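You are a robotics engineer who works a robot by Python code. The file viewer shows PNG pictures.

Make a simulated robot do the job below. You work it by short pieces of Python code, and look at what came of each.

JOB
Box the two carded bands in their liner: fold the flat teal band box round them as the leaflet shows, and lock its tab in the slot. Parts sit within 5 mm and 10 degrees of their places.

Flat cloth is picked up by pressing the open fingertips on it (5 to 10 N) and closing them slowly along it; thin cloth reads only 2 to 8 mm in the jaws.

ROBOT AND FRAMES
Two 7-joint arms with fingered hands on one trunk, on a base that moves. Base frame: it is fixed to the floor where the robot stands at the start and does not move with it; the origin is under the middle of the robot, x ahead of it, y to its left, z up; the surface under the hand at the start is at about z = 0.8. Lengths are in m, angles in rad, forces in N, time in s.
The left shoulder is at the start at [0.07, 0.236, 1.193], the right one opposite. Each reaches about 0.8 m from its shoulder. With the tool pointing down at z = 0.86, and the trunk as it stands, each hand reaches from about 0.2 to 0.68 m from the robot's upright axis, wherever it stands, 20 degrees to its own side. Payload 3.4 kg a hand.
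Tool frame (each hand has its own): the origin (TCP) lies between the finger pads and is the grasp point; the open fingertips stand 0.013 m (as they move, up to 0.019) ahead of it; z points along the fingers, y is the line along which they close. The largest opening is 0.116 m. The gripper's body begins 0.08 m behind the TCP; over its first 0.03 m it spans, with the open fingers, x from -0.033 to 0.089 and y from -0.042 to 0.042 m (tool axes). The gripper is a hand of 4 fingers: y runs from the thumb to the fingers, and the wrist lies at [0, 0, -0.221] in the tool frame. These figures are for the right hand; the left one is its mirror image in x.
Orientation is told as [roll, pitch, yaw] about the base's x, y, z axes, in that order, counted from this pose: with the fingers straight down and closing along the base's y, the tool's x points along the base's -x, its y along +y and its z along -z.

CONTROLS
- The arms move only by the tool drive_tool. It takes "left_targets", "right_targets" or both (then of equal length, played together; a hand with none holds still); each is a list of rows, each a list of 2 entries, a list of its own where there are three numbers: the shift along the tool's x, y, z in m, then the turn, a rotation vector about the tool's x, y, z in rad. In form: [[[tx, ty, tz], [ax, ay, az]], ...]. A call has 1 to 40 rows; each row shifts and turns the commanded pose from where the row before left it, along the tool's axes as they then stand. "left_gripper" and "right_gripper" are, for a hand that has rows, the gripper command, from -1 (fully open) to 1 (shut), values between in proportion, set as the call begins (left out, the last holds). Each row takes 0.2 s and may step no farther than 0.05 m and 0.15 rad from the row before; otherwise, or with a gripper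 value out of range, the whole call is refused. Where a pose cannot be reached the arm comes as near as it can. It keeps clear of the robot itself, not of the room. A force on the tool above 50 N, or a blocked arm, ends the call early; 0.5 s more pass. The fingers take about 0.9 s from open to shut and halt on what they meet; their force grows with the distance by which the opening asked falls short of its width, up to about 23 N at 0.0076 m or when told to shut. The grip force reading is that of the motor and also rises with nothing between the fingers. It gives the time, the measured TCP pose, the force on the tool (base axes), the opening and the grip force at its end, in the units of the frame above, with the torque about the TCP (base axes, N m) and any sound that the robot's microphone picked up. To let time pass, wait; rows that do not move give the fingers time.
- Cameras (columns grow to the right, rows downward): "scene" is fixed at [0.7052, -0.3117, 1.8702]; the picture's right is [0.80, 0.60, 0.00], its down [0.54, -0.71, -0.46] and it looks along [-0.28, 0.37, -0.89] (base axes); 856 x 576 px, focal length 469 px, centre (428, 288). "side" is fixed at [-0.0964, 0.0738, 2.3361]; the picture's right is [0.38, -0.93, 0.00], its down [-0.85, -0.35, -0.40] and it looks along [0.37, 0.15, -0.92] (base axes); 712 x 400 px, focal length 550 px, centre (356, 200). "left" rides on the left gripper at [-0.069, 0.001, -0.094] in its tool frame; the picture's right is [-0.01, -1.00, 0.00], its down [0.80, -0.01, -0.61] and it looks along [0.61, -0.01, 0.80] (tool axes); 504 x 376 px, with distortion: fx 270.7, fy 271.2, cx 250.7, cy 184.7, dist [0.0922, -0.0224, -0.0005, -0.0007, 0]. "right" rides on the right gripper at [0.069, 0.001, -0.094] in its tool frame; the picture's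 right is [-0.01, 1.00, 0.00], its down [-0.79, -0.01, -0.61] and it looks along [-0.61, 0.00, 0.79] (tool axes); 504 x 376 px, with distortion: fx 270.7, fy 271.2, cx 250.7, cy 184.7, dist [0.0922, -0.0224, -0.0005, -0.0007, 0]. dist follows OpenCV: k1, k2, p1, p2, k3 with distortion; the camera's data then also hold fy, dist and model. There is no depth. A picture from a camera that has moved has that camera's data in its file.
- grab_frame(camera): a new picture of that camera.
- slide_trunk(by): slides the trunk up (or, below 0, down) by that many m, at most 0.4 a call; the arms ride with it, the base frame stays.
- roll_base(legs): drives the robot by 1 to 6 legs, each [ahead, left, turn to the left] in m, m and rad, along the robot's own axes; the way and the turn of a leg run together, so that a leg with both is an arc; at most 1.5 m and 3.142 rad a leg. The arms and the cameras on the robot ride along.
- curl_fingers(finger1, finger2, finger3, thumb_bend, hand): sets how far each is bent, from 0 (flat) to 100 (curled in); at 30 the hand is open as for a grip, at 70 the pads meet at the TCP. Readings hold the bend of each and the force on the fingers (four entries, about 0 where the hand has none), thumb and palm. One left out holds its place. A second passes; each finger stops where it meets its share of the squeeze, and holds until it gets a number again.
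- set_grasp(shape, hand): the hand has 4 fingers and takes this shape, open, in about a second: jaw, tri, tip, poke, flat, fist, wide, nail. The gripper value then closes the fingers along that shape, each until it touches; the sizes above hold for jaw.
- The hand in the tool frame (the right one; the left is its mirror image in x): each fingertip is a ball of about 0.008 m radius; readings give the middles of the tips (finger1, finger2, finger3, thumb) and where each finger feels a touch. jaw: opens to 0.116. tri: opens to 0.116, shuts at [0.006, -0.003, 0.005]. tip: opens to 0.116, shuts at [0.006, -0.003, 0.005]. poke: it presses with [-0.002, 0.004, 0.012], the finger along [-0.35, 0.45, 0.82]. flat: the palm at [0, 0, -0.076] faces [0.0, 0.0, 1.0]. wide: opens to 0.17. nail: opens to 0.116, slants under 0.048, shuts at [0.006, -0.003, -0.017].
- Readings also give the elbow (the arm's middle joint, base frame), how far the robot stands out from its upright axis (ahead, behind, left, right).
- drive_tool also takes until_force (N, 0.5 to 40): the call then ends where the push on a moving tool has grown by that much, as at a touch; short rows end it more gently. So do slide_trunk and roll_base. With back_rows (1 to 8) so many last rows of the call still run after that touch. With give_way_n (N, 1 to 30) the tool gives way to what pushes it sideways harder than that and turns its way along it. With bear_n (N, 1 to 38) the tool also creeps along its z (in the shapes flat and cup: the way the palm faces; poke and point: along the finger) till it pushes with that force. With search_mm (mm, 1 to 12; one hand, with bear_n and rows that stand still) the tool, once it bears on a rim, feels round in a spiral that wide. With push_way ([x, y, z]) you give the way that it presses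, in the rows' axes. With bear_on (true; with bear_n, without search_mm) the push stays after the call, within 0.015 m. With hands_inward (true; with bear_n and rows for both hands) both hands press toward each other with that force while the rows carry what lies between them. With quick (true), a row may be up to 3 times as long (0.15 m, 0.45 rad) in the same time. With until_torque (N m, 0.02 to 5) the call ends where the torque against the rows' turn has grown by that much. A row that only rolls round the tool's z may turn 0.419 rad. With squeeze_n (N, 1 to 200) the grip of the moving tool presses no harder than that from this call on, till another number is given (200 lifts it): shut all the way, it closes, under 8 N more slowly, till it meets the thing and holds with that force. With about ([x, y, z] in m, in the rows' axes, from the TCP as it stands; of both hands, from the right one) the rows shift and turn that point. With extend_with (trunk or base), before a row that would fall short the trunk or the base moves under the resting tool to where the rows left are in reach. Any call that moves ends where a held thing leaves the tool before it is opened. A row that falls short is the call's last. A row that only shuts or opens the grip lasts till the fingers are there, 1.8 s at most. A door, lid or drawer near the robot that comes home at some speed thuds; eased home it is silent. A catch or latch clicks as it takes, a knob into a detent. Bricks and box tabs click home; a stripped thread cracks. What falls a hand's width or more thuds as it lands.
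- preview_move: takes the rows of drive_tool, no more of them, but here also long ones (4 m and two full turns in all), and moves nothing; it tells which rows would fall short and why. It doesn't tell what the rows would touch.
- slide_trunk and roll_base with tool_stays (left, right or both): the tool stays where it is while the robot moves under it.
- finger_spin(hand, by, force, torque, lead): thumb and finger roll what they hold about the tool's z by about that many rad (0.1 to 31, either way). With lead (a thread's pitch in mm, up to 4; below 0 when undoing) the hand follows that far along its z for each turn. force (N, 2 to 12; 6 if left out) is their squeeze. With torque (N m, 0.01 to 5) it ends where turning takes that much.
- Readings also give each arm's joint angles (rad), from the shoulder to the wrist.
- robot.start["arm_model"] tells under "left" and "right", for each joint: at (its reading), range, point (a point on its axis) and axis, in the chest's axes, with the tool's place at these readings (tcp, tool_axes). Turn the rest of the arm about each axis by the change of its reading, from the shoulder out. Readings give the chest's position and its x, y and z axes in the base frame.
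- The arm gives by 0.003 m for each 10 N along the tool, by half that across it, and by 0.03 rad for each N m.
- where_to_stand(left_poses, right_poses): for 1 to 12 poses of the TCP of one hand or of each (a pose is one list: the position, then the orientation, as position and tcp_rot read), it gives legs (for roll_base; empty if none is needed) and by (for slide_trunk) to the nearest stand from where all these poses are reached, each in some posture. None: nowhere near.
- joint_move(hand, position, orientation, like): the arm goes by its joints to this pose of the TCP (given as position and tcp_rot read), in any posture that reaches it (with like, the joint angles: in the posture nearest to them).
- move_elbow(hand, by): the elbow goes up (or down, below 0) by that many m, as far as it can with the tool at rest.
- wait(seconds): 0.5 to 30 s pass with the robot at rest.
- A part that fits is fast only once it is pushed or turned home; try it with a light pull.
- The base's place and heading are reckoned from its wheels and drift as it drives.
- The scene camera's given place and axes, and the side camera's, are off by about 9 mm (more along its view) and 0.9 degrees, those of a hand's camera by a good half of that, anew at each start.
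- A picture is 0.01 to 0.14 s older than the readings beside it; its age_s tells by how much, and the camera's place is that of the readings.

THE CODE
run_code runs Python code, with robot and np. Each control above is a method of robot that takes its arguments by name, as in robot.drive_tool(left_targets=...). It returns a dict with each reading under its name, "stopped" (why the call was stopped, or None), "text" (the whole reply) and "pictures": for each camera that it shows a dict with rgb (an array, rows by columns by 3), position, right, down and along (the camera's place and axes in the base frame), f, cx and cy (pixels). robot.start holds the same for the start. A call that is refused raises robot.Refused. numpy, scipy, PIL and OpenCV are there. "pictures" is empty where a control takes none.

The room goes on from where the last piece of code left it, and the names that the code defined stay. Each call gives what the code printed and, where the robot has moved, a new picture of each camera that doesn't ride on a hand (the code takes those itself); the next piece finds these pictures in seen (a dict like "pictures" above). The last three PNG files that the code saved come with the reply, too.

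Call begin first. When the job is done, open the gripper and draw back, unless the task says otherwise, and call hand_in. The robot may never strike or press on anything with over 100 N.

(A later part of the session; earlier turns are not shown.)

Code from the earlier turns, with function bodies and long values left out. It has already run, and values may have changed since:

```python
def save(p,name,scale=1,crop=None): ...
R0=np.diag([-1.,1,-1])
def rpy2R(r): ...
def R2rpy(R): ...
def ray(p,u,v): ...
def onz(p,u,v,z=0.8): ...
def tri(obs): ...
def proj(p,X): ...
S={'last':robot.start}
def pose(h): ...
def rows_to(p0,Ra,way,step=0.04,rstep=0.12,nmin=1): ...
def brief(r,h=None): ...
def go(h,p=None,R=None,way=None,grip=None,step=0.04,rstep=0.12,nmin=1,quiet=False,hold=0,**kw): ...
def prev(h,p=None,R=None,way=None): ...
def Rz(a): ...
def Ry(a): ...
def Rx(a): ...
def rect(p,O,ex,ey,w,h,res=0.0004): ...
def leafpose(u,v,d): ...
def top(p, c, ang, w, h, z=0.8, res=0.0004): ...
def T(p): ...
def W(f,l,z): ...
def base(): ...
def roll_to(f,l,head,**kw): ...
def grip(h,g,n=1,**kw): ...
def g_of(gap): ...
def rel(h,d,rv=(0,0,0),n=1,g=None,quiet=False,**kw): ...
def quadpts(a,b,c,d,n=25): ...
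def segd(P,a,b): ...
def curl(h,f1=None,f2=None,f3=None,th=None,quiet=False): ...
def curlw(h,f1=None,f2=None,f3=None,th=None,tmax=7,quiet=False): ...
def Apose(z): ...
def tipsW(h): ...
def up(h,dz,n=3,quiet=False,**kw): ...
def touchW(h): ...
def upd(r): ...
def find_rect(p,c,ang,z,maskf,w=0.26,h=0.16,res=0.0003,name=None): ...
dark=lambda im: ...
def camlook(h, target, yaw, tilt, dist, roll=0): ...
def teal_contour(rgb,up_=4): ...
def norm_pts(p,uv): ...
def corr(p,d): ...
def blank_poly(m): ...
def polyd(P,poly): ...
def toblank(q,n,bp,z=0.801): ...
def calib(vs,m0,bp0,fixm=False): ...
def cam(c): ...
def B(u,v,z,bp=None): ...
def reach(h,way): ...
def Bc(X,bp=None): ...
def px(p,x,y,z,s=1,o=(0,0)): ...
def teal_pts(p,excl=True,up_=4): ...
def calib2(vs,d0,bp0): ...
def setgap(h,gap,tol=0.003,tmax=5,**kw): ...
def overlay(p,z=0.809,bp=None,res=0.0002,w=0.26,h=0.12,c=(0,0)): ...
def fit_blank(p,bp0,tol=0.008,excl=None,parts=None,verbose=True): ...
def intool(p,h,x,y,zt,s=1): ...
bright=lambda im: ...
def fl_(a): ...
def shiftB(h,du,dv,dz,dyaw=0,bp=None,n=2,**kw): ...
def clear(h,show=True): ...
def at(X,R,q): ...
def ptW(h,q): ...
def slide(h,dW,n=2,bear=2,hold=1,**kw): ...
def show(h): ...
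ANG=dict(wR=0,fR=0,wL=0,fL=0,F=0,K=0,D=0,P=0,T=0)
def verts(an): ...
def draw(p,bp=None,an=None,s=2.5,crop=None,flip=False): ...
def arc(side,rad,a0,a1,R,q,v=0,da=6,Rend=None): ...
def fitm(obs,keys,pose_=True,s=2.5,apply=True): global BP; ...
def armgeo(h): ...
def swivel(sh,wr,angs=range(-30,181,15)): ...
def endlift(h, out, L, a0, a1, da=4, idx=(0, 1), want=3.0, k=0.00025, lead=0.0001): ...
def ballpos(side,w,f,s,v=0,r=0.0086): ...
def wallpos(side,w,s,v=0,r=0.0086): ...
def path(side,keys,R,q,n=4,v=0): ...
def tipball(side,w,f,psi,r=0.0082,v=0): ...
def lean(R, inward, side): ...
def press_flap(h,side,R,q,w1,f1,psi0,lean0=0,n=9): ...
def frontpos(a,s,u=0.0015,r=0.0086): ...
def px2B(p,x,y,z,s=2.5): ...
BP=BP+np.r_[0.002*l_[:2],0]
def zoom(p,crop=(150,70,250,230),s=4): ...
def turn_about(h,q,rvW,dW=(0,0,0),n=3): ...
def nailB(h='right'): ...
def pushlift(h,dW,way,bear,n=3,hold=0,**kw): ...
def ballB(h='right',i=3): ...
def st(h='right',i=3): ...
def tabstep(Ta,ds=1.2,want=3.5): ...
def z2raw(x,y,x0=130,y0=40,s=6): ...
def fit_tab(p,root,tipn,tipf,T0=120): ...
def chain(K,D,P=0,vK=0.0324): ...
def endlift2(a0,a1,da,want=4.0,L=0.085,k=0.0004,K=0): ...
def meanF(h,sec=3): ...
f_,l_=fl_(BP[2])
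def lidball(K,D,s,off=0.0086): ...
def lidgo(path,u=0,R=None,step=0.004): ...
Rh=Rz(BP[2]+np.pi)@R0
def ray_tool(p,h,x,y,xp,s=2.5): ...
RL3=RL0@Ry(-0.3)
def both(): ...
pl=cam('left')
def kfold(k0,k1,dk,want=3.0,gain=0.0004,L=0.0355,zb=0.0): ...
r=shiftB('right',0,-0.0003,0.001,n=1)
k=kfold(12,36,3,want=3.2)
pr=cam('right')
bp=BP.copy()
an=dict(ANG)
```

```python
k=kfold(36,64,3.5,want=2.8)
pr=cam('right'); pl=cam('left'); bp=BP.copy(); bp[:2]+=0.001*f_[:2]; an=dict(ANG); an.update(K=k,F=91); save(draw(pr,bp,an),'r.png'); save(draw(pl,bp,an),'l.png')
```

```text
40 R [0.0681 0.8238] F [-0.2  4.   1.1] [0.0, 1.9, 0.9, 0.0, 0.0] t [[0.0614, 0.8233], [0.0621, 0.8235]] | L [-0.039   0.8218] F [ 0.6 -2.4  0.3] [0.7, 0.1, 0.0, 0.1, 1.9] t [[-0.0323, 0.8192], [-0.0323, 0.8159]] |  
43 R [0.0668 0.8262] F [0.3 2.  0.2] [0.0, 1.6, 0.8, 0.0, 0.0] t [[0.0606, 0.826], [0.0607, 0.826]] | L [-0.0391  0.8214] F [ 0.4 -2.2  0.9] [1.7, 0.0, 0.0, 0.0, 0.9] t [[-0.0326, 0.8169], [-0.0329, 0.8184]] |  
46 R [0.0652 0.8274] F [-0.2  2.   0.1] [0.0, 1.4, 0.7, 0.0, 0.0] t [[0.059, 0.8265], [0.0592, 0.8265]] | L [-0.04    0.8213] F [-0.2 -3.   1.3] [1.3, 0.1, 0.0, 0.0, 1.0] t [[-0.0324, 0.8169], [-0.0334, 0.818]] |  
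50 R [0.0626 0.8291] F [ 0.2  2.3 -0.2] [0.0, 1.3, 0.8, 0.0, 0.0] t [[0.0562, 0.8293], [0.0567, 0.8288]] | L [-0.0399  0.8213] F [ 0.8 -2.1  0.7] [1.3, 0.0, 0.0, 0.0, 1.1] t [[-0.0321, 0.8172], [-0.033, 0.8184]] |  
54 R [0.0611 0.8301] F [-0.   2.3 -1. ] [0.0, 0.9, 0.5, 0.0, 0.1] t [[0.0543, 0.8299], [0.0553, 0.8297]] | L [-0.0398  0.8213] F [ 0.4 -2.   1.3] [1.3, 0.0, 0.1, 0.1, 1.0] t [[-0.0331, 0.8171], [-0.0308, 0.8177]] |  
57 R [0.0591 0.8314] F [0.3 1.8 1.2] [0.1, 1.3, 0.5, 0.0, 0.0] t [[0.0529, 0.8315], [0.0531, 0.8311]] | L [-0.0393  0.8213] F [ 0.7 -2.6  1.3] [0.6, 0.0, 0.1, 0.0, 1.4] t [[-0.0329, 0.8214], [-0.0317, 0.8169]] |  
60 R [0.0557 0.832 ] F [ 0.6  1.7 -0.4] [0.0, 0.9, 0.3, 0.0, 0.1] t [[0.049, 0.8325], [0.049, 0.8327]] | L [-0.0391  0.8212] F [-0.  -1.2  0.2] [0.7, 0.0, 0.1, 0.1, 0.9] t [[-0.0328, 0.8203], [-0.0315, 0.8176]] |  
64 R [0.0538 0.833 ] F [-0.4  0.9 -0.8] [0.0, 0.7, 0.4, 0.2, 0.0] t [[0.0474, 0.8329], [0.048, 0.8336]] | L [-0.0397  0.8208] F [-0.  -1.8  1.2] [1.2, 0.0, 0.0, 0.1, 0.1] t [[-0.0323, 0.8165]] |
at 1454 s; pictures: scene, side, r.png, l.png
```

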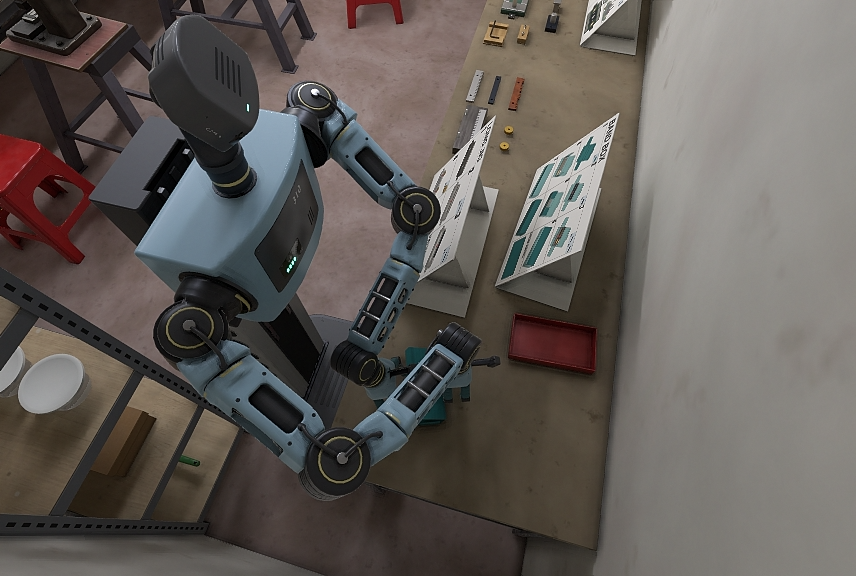

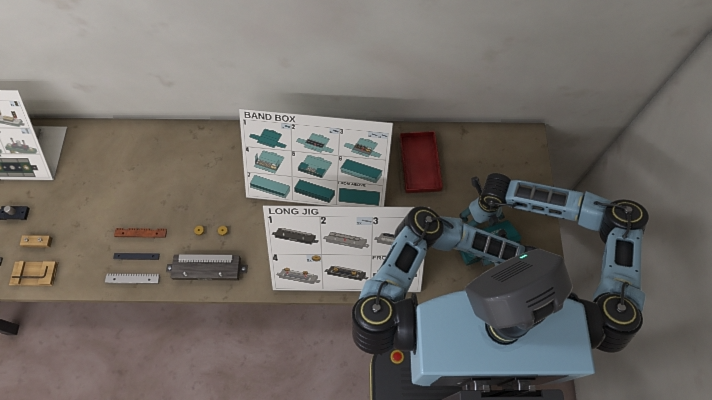

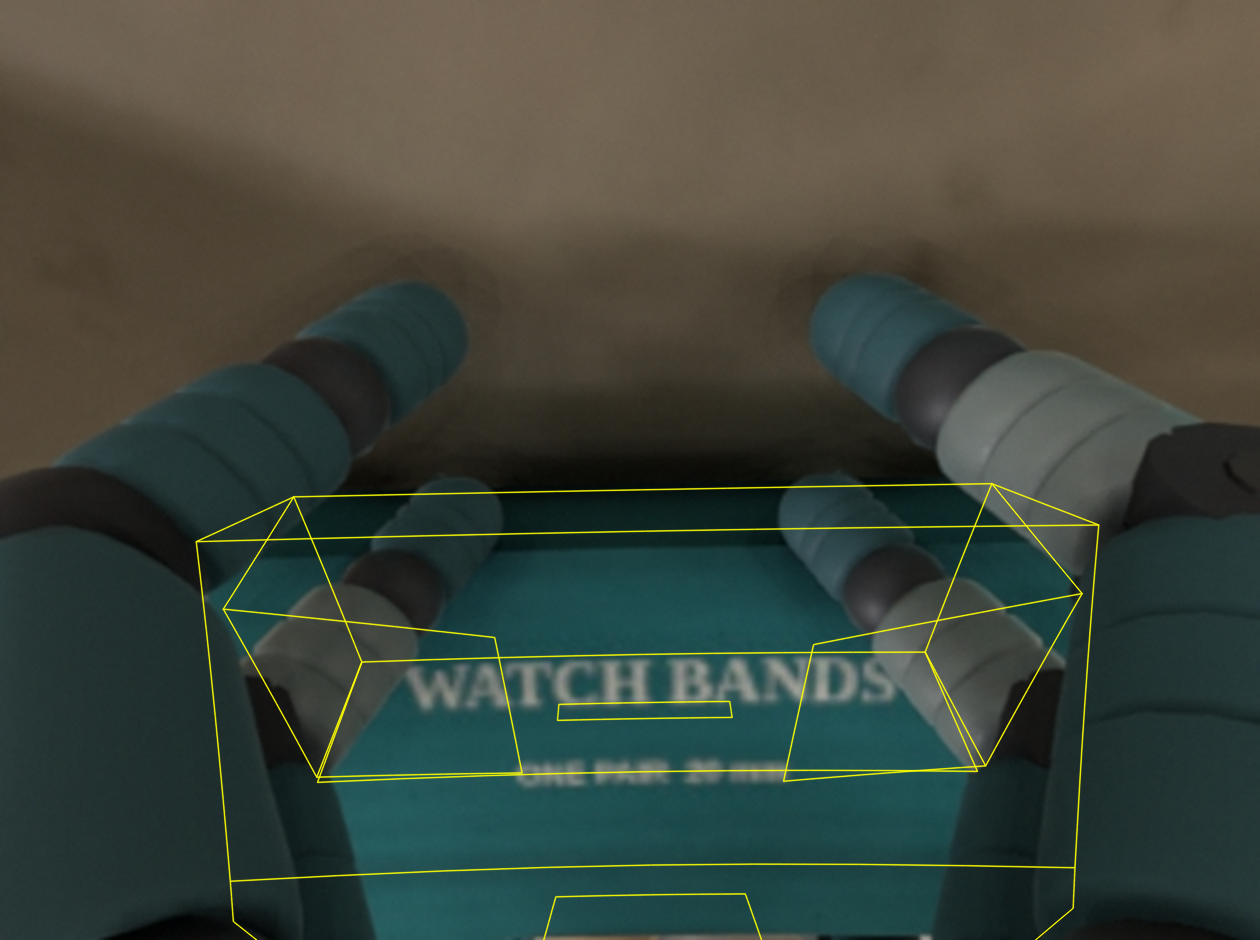

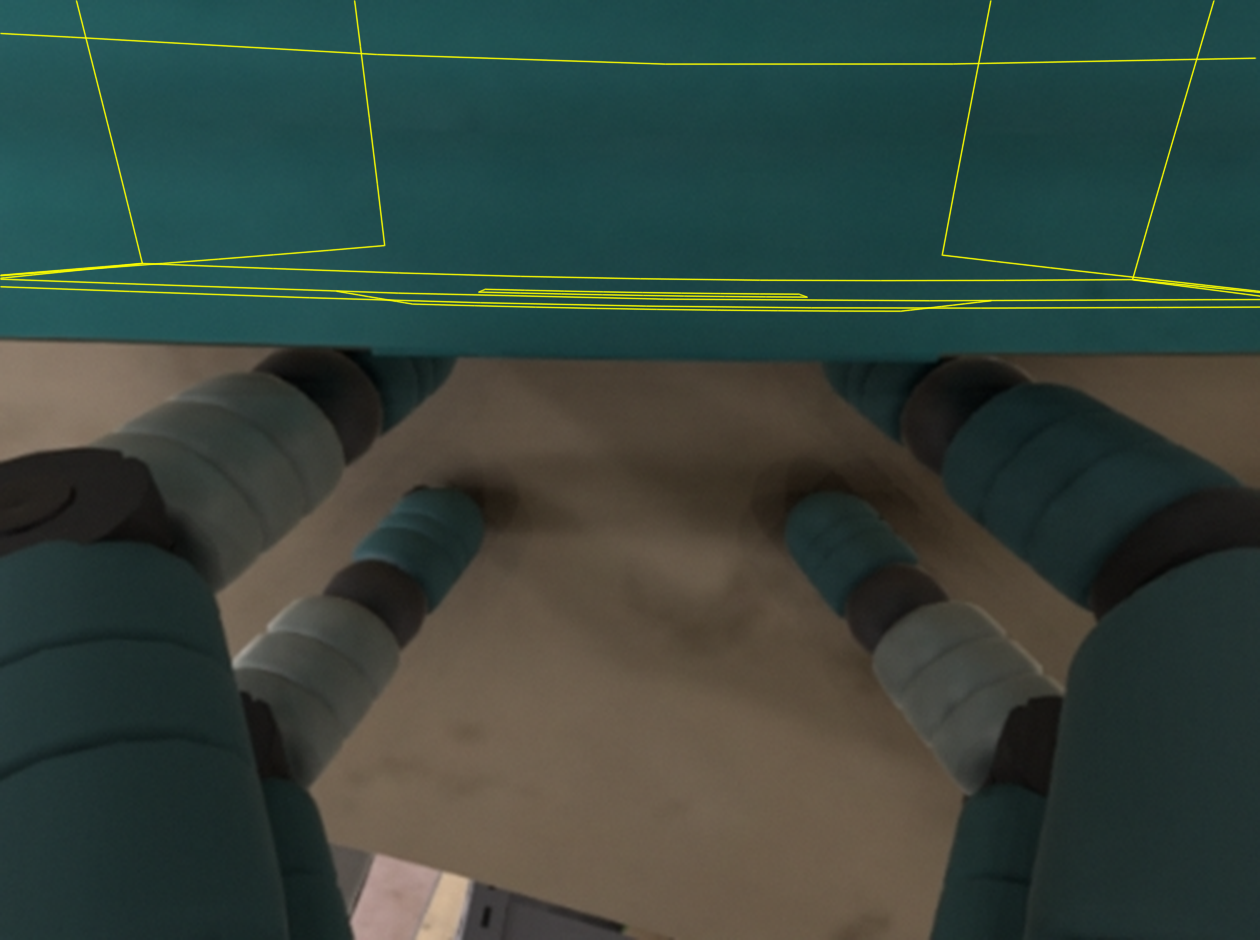

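```python
for i in range(2):
    r=shiftB('right',0,-0.002,0.0005,n=2); both()
meanF('right',8); meanF('right',10); both()
pl=cam('left'); an=dict(ANG); an.update(K=73,F=88); save(draw(pl,bp,an),'l.png')
```

```text
R [0.0525 0.8339] F [0.3 3.1 0.9] [0.0, 0.9, 0.5, 0.0, 0.0] t [[0.0463, 0.8344], [0.0464, 0.8343]] | L [-0.0389  0.8206] F [ 0.7 -0.8  0.4] [0.6, 0.1, 0.0, 0.0, 0.8] t [[-0.032, 0.8198], [-0.0317, 0.8174]] |  
R [0.05   0.8338] F [1.2 1.3 0.9] [0.1, 0.8, 0.5, 0.0, 0.0] t [[0.0445, 0.8346], [0.0454, 0.8349]] | L [-0.0392  0.8216] F [-0.  -1.3  1.7] [0.9, 0.1, 0.0, 0.0, 0.3] t [[-0.0315, 0.8182], [-0.0318, 0.822]] |  
t 1463.6 right [ 0.1   1.04 -0.03] [0.1, 0.5, 0.3, 0.0, 0.0, 0.1] left [ 0.   -1.06  0.29] [0.8, 0.1, 0.0, 0.1, 0.2, 0.0]
t 1473.6 right [-0.04  0.92  0.  ] [0.1, 0.4, 0.4, 0.0, 0.0, 0.1] left [ 0.14 -1.06  0.04] [0.4, 0.0, 0.0, 0.0, 0.8, 0.1]
R [0.0507 0.8337] F [-0.1  1.2  0.3] [0.1, 0.4, 0.4, 0.0, 0.0] t [[0.043, 0.8357], [0.0435, 0.835]] | L [-0.039   0.8206] F [ 0.5 -1.4 -0.6] [0.4, 0.0, 0.0, 0.0, 0.8] t [[-0.0317, 0.8209], [-0.0319, 0.8185]] |
at 1474 s; pictures: scene, side, l.png
```

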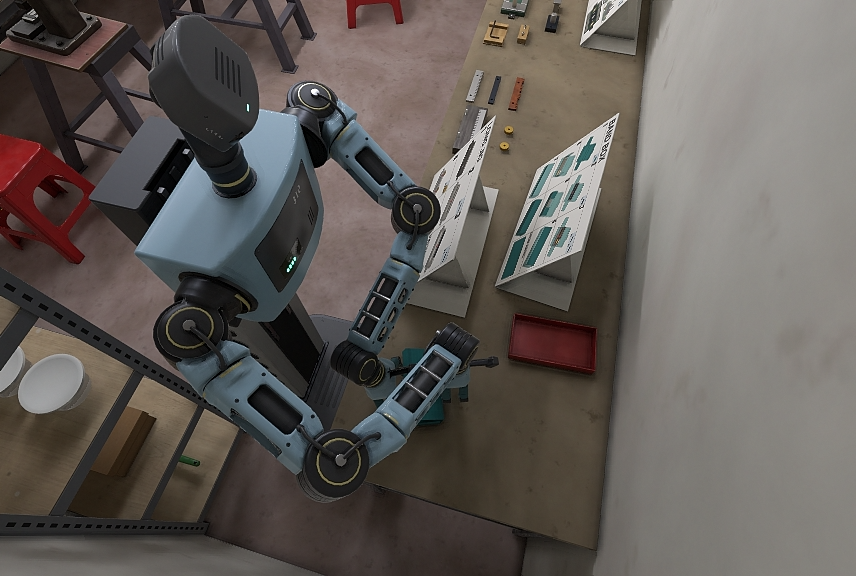

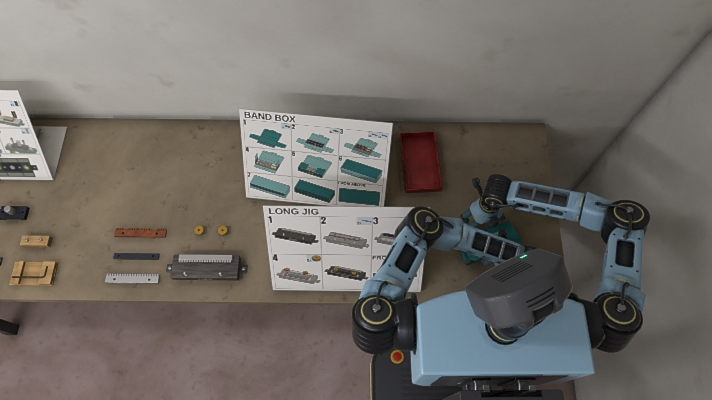

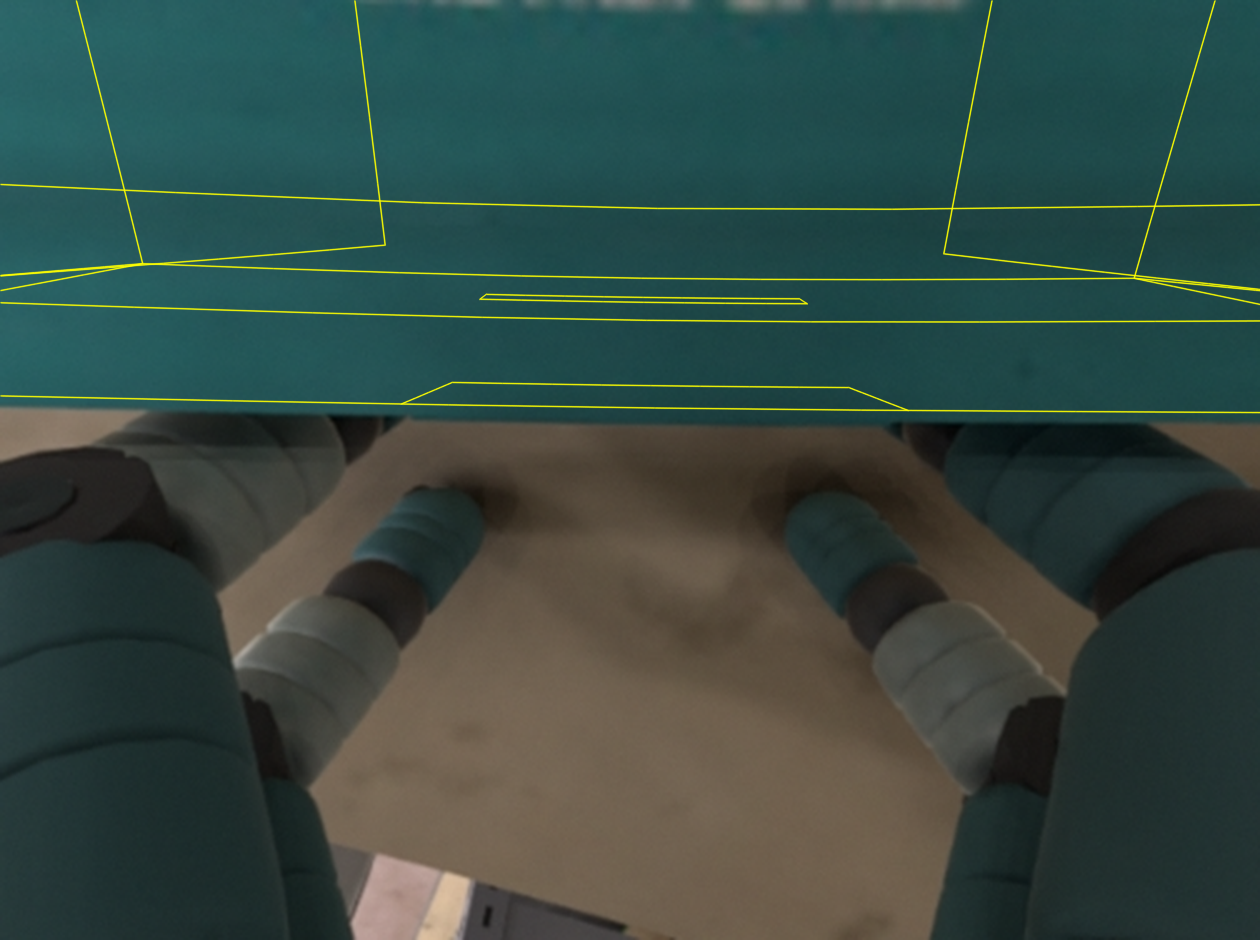

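```python
for d in [(0,2.5),(-0.4,2.2),(-1.2,1.8)]:
    r=shiftB('right',0,d[0]*1e-3,d[1]*1e-3,n=2); both()
for i in range(4):
    r=shiftB('right',0,-0.0006,-0.0006,n=1); both()
    if r['right_finger forces'][1]+r['right_finger forces'][2]>3: break
pl=cam('left'); pr=cam('right'); save(draw(pl,bp,an),'l.png'); save(draw(pr,bp,an),'r.png')
```

```text
R [0.0506 0.8363] F [-0.2  1.1 -0.4] [0.1, 0.4, 0.2, 0.1, 0.1] t [[0.0433, 0.8336]] | L [-0.0399  0.8209] F [-0.1 -0.6  0.3] [0.5, 0.0, 0.0, 0.1, 0.3] t [[-0.0319, 0.8215], [-0.0323, 0.8203]] |  
R [0.0497 0.8385] F [ 0.3 -0.2  0.2] [0.0, 0.5, 0.0, 0.0, 0.1] t [[0.0437, 0.8356]] | L [-0.0391  0.8209] F [ 0.9 -1.1 -0.3] [0.4, 0.1, 0.0, 0.0, 0.6] t [[-0.0309, 0.8204], [-0.0318, 0.8201]] |  
R [0.0483 0.8413] F [-0.4  0.7 -0.6] [0.0, 0.3, 0.1, 0.1, 0.0] t [[0.0444, 0.8355]] | L [-0.0389  0.8212] F [ 0.3 -1.5  0.5] [0.4, 0.0, 0.0, 0.0, 0.9] t [[-0.0315, 0.8218], [-0.0321, 0.8187]] |  
R [0.048  0.8416] F [-0.4  0.2  0.9] [0.0, 0.5, 0.1, 0.0, 0.0] t [[0.0448, 0.8358]] | L [-0.0397  0.8207] F [-0.1 -1.4 -0.2] [0.6, 0.0, 0.0, 0.0, 0.3] t [[-0.0317, 0.8216], [-0.0317, 0.8214]] |  
R [0.0464 0.8393] F [0.3 1.  2.1] [0.1, 1.5, 0.9, 0.1, 0.1] t [[0.0412, 0.8347], [0.0411, 0.8344]] | L [-0.0392  0.8213] F [-0.5 -1.5 -0.3] [0.2, 0.0, 0.0, 0.0, 0.8] t [[-0.0325, 0.8215], [-0.0322, 0.8194]] |  
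R [0.0464 0.8393] F [-0.2  0.6  2.9] [0.1, 1.6, 1.1, 0.0, 0.0] t [[0.041, 0.8344], [0.0417, 0.8346]] | L [-0.0387  0.8212] F [-0.1 -0.5  0.5] [0.5, 0.1, 0.0, 0.1, 0.5] t [[-0.0314, 0.8211], [-0.0314, 0.8198]] |  
R [0.0478 0.8406] F [0.1 1.8 2.6] [0.0, 1.2, 1.7, 0.0, 0.0] t [[0.0431, 0.8368], [0.042, 0.8369]] | L [-0.0388  0.8212] F [-0.2 -1.1 -0.2] [0.5, 0.0, 0.0, 0.0, 0.8] t [[-0.0328, 0.821], [-0.0317, 0.8217]] |
at 1479 s; pictures: scene, side, l.png, r.png
```

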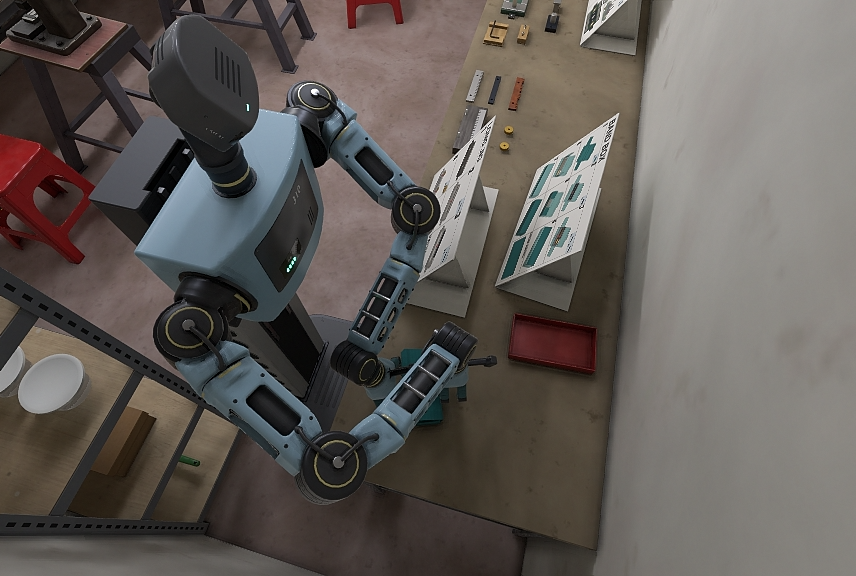

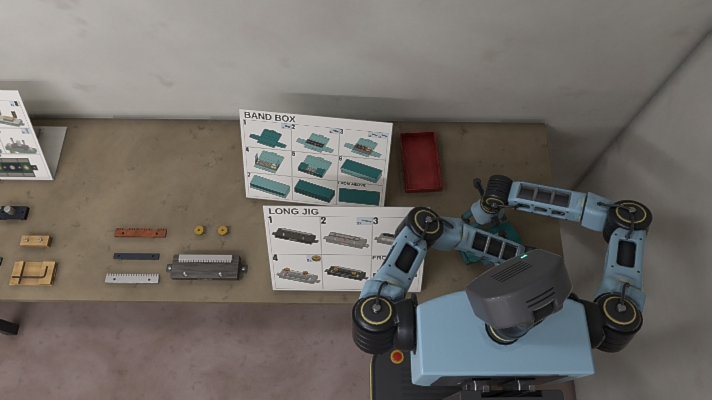

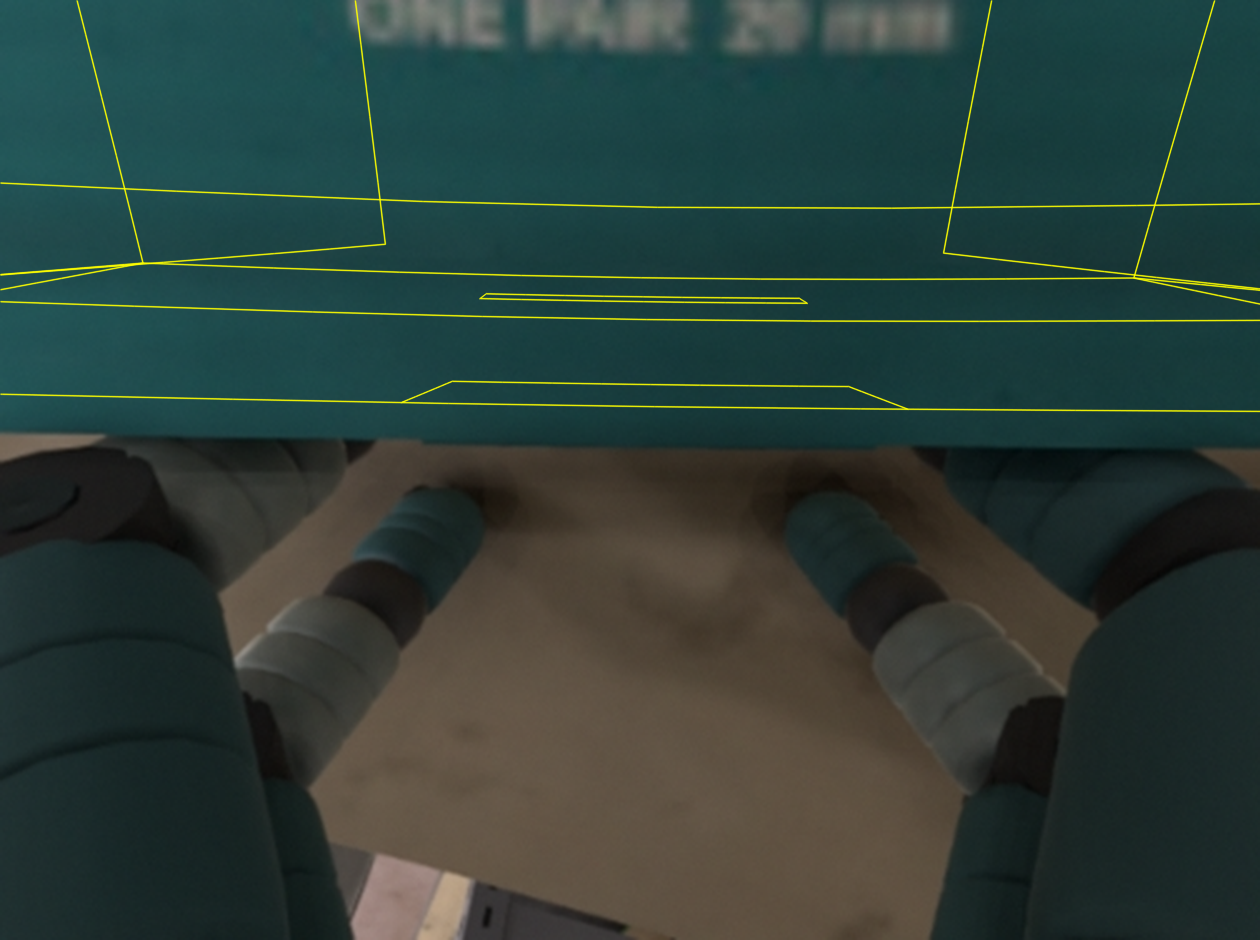

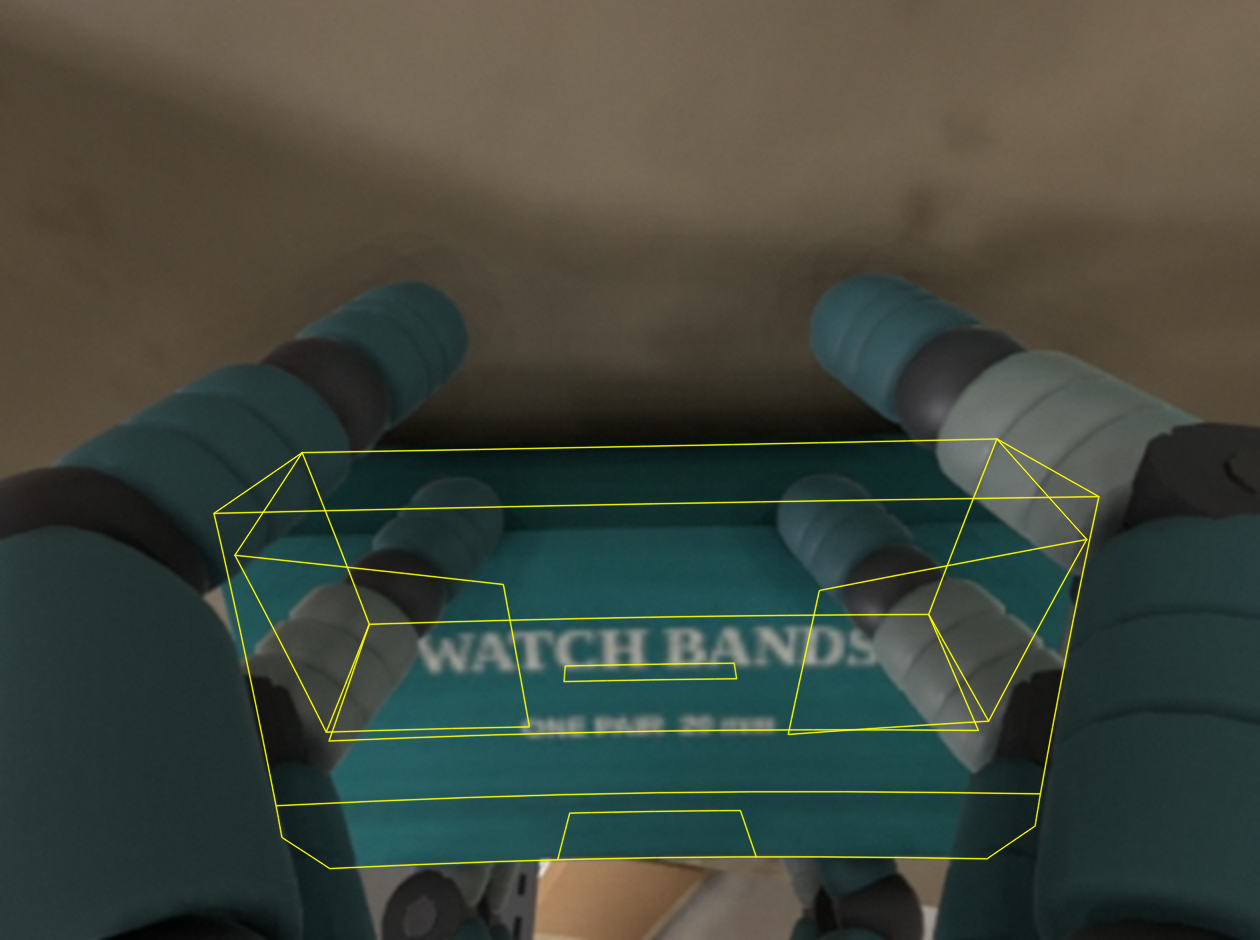

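```python
r=shiftB('right',0,-0.0003,-0.0006,n=1); both()
r=shiftB('left',0,-0.012,0.002,n=4); both()
r=shiftB('left',0.01,-0.04,0.012,n=4); both()
Rw=Rz(BP[2]+np.pi/2+0.5)@R0
way=[(B(0.04,-0.135,0.87),Rz(BP[2]+0.6)@R0),(B(0.05,-0.14,0.86),Rw)]
print(reach('left',way))
go('left',way=way,quiet=True); clear('left'); both()
r=grip('left',-1.0)
pl=cam('left'); an.update(K=78,F=71); save(draw(pl,bp,an),'l.png'); save(pl,'l2.png',2.5)
```

```text
R [0.0467 0.8404] F [-1.1  2.3  3.3] [0.0, 2.2, 1.1, 0.0, 0.0] t [[0.042, 0.8358], [0.0413, 0.8365]] | L [-0.039   0.8209] F [ 0.4 -2.2 -0.9] [0.5, 0.1, 0.0, 0.1, 0.8] t [[-0.0314, 0.8209], [-0.0322, 0.8214]] |  
R [0.0449 0.8389] F [0.5 0.6 0.6] [0.1, 0.7, 0.5, 0.0, 0.0] t [[0.0397, 0.8358], [0.0388, 0.8365]] | L [-0.0484  0.8236] F [ 0.9 -1.  -0.1] [0.1, 0.1, 0.0, 0.0, 0.0] t None |  
R [0.0449 0.8383] F [-0.2  0.5  1.2] [0.0, 0.8, 0.1, 0.0, 0.1] t [[0.0386, 0.8354]] | L [-0.0886  0.8343] F [-0.5  0.3 -0.3] [0.0, 0.0, 0.1, 0.1, 0.0] t None |  
True
left clear {'jig': (0.027, 'elbow'), 'bb': (0.242, 'elbow'), 'wallR': (0.413, 'wrist'), 'wallB': (0.466, 'elbow')} elbow [0.338 0.015 1.043] tcp [ 0.3   -0.286  0.861]
R [0.0449 0.8383] F [-0.5  1.2  0.1] [0.0, 0.8, 0.1, 0.1, 0.0] t [[0.0397, 0.8355]] | L [-0.1489  0.8558] F [ 0.3 -0.8  0.2] [0.0, 0.1, 0.0, 0.1, 0.0] t None |
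at 1488 s; pictures: scene, side, l.png, l2.png
```

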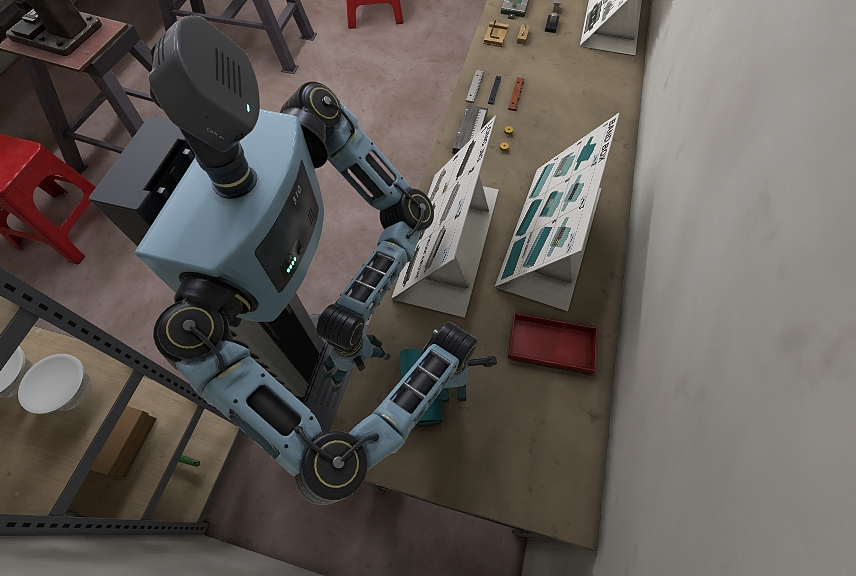

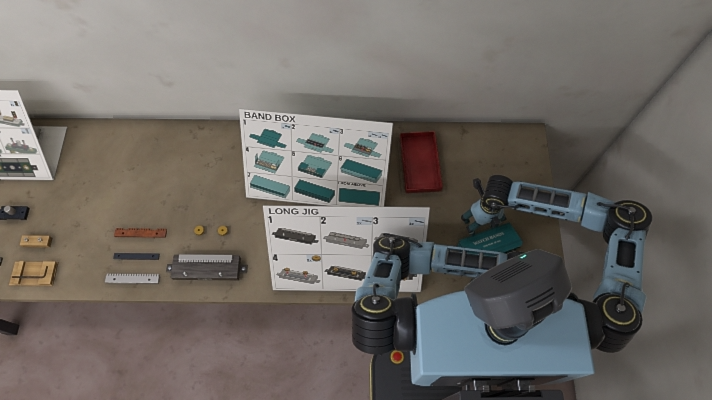

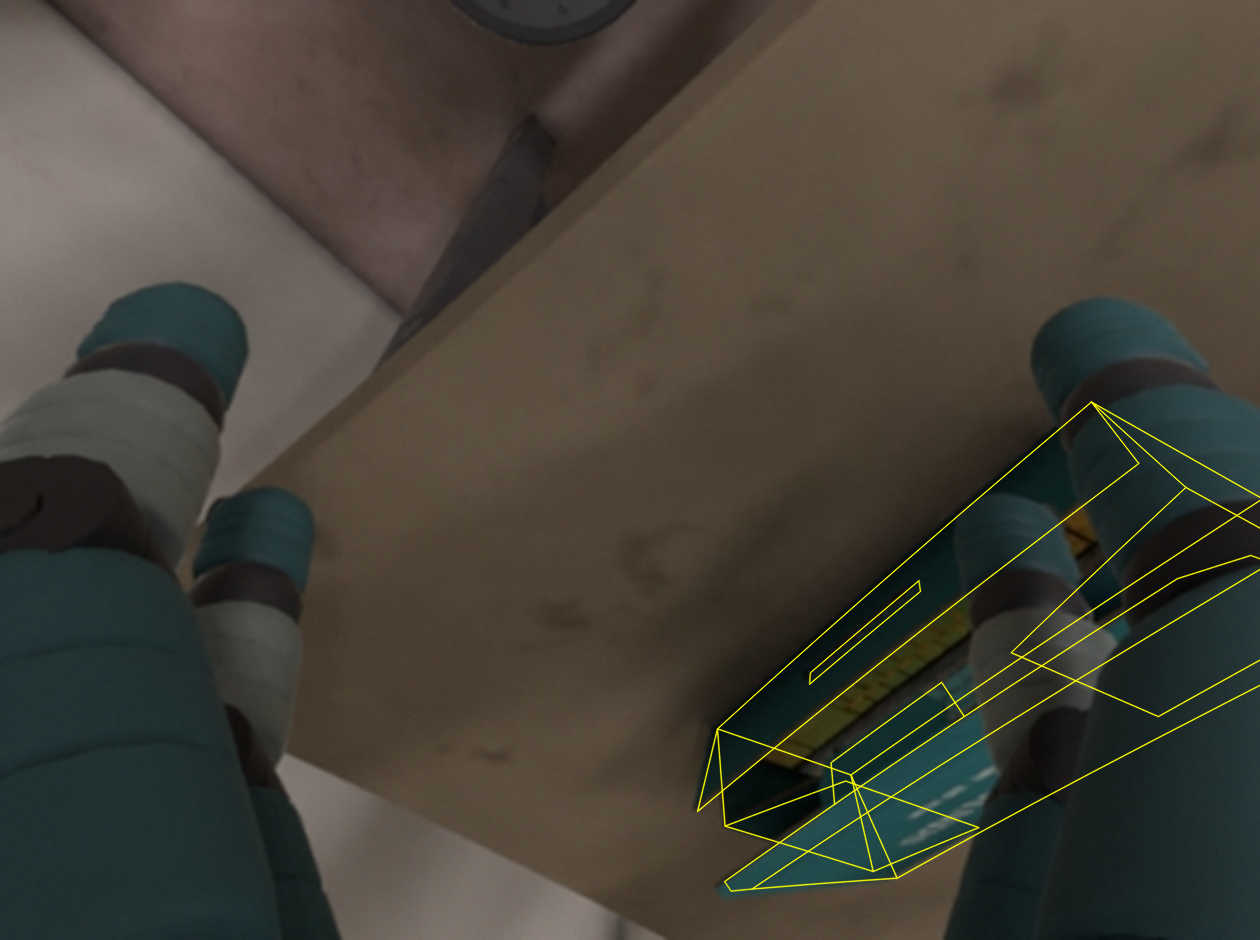

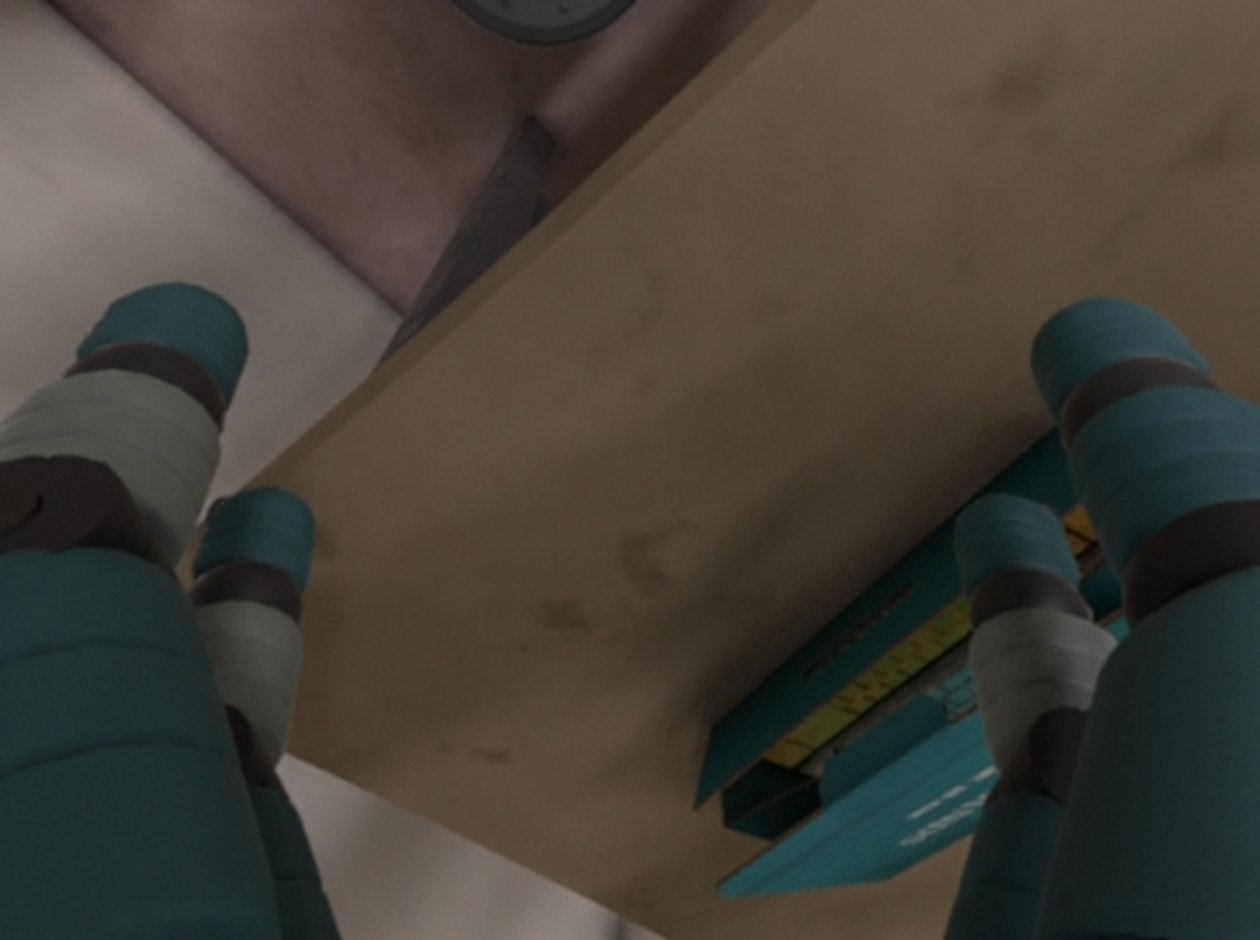

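```python
r=upd(robot.move_elbow(hand='left',by=0.12)); clear('left')
def rt():
    r=S['last']; tp=Bc(tipsW('right'))[[1,2]].mean(0); F=np.array(r['right_contact_force']); t=touchW('right')
    print('R',tp[1:].round(4),'F',np.round([F@l_,F@f_,F[2]],1),r['right_finger forces'][:5],'t',None if not t else [Bc(c)[1:].round(4).tolist() for c in t if c is not None],r['stopped'] or '')
for d in [(-0.3,1.8),(-1.2,1.2)]:
    r=shiftB('right',0,d[0]*1e-3,d[1]*1e-3,n=2); rt()
r=slide('right',-0.001*f_,n=2,bear=3.5,hold=4); rt()
pl=cam('left'); save(zoom(pl,(260,150,504,376),5),'l2.png'); save(draw(pl,BP,an),'l.png')
```

```text
left clear {'jig': (0.037, 'elbow'), 'bb': (0.243, 'elbow'), 'wallR': (0.4, 'f1'), 'wallB': (0.407, 'elbow')} elbow [ 0.397 -0.006  1.155] tcp [ 0.3   -0.286  0.861]
R [0.045  0.8395] F [-1.2  1.2  0.2] [0.0, 0.3, 0.2, 0.1, 0.0] t None 
R [0.0447 0.8405] F [0.8 0.3 0.3] [0.0, 0.6, 0.4, 0.1, 0.0] t [[0.0393, 0.8353], [0.0392, 0.8358]] 
R [0.0442 0.8386] F [0.7 0.7 0.8] [0.0, 0.8, 0.4, 0.0, 0.0] t [[0.0376, 0.836], [0.0379, 0.8356]]
at 1493 s; pictures: scene, side, l2.png, l.png
```

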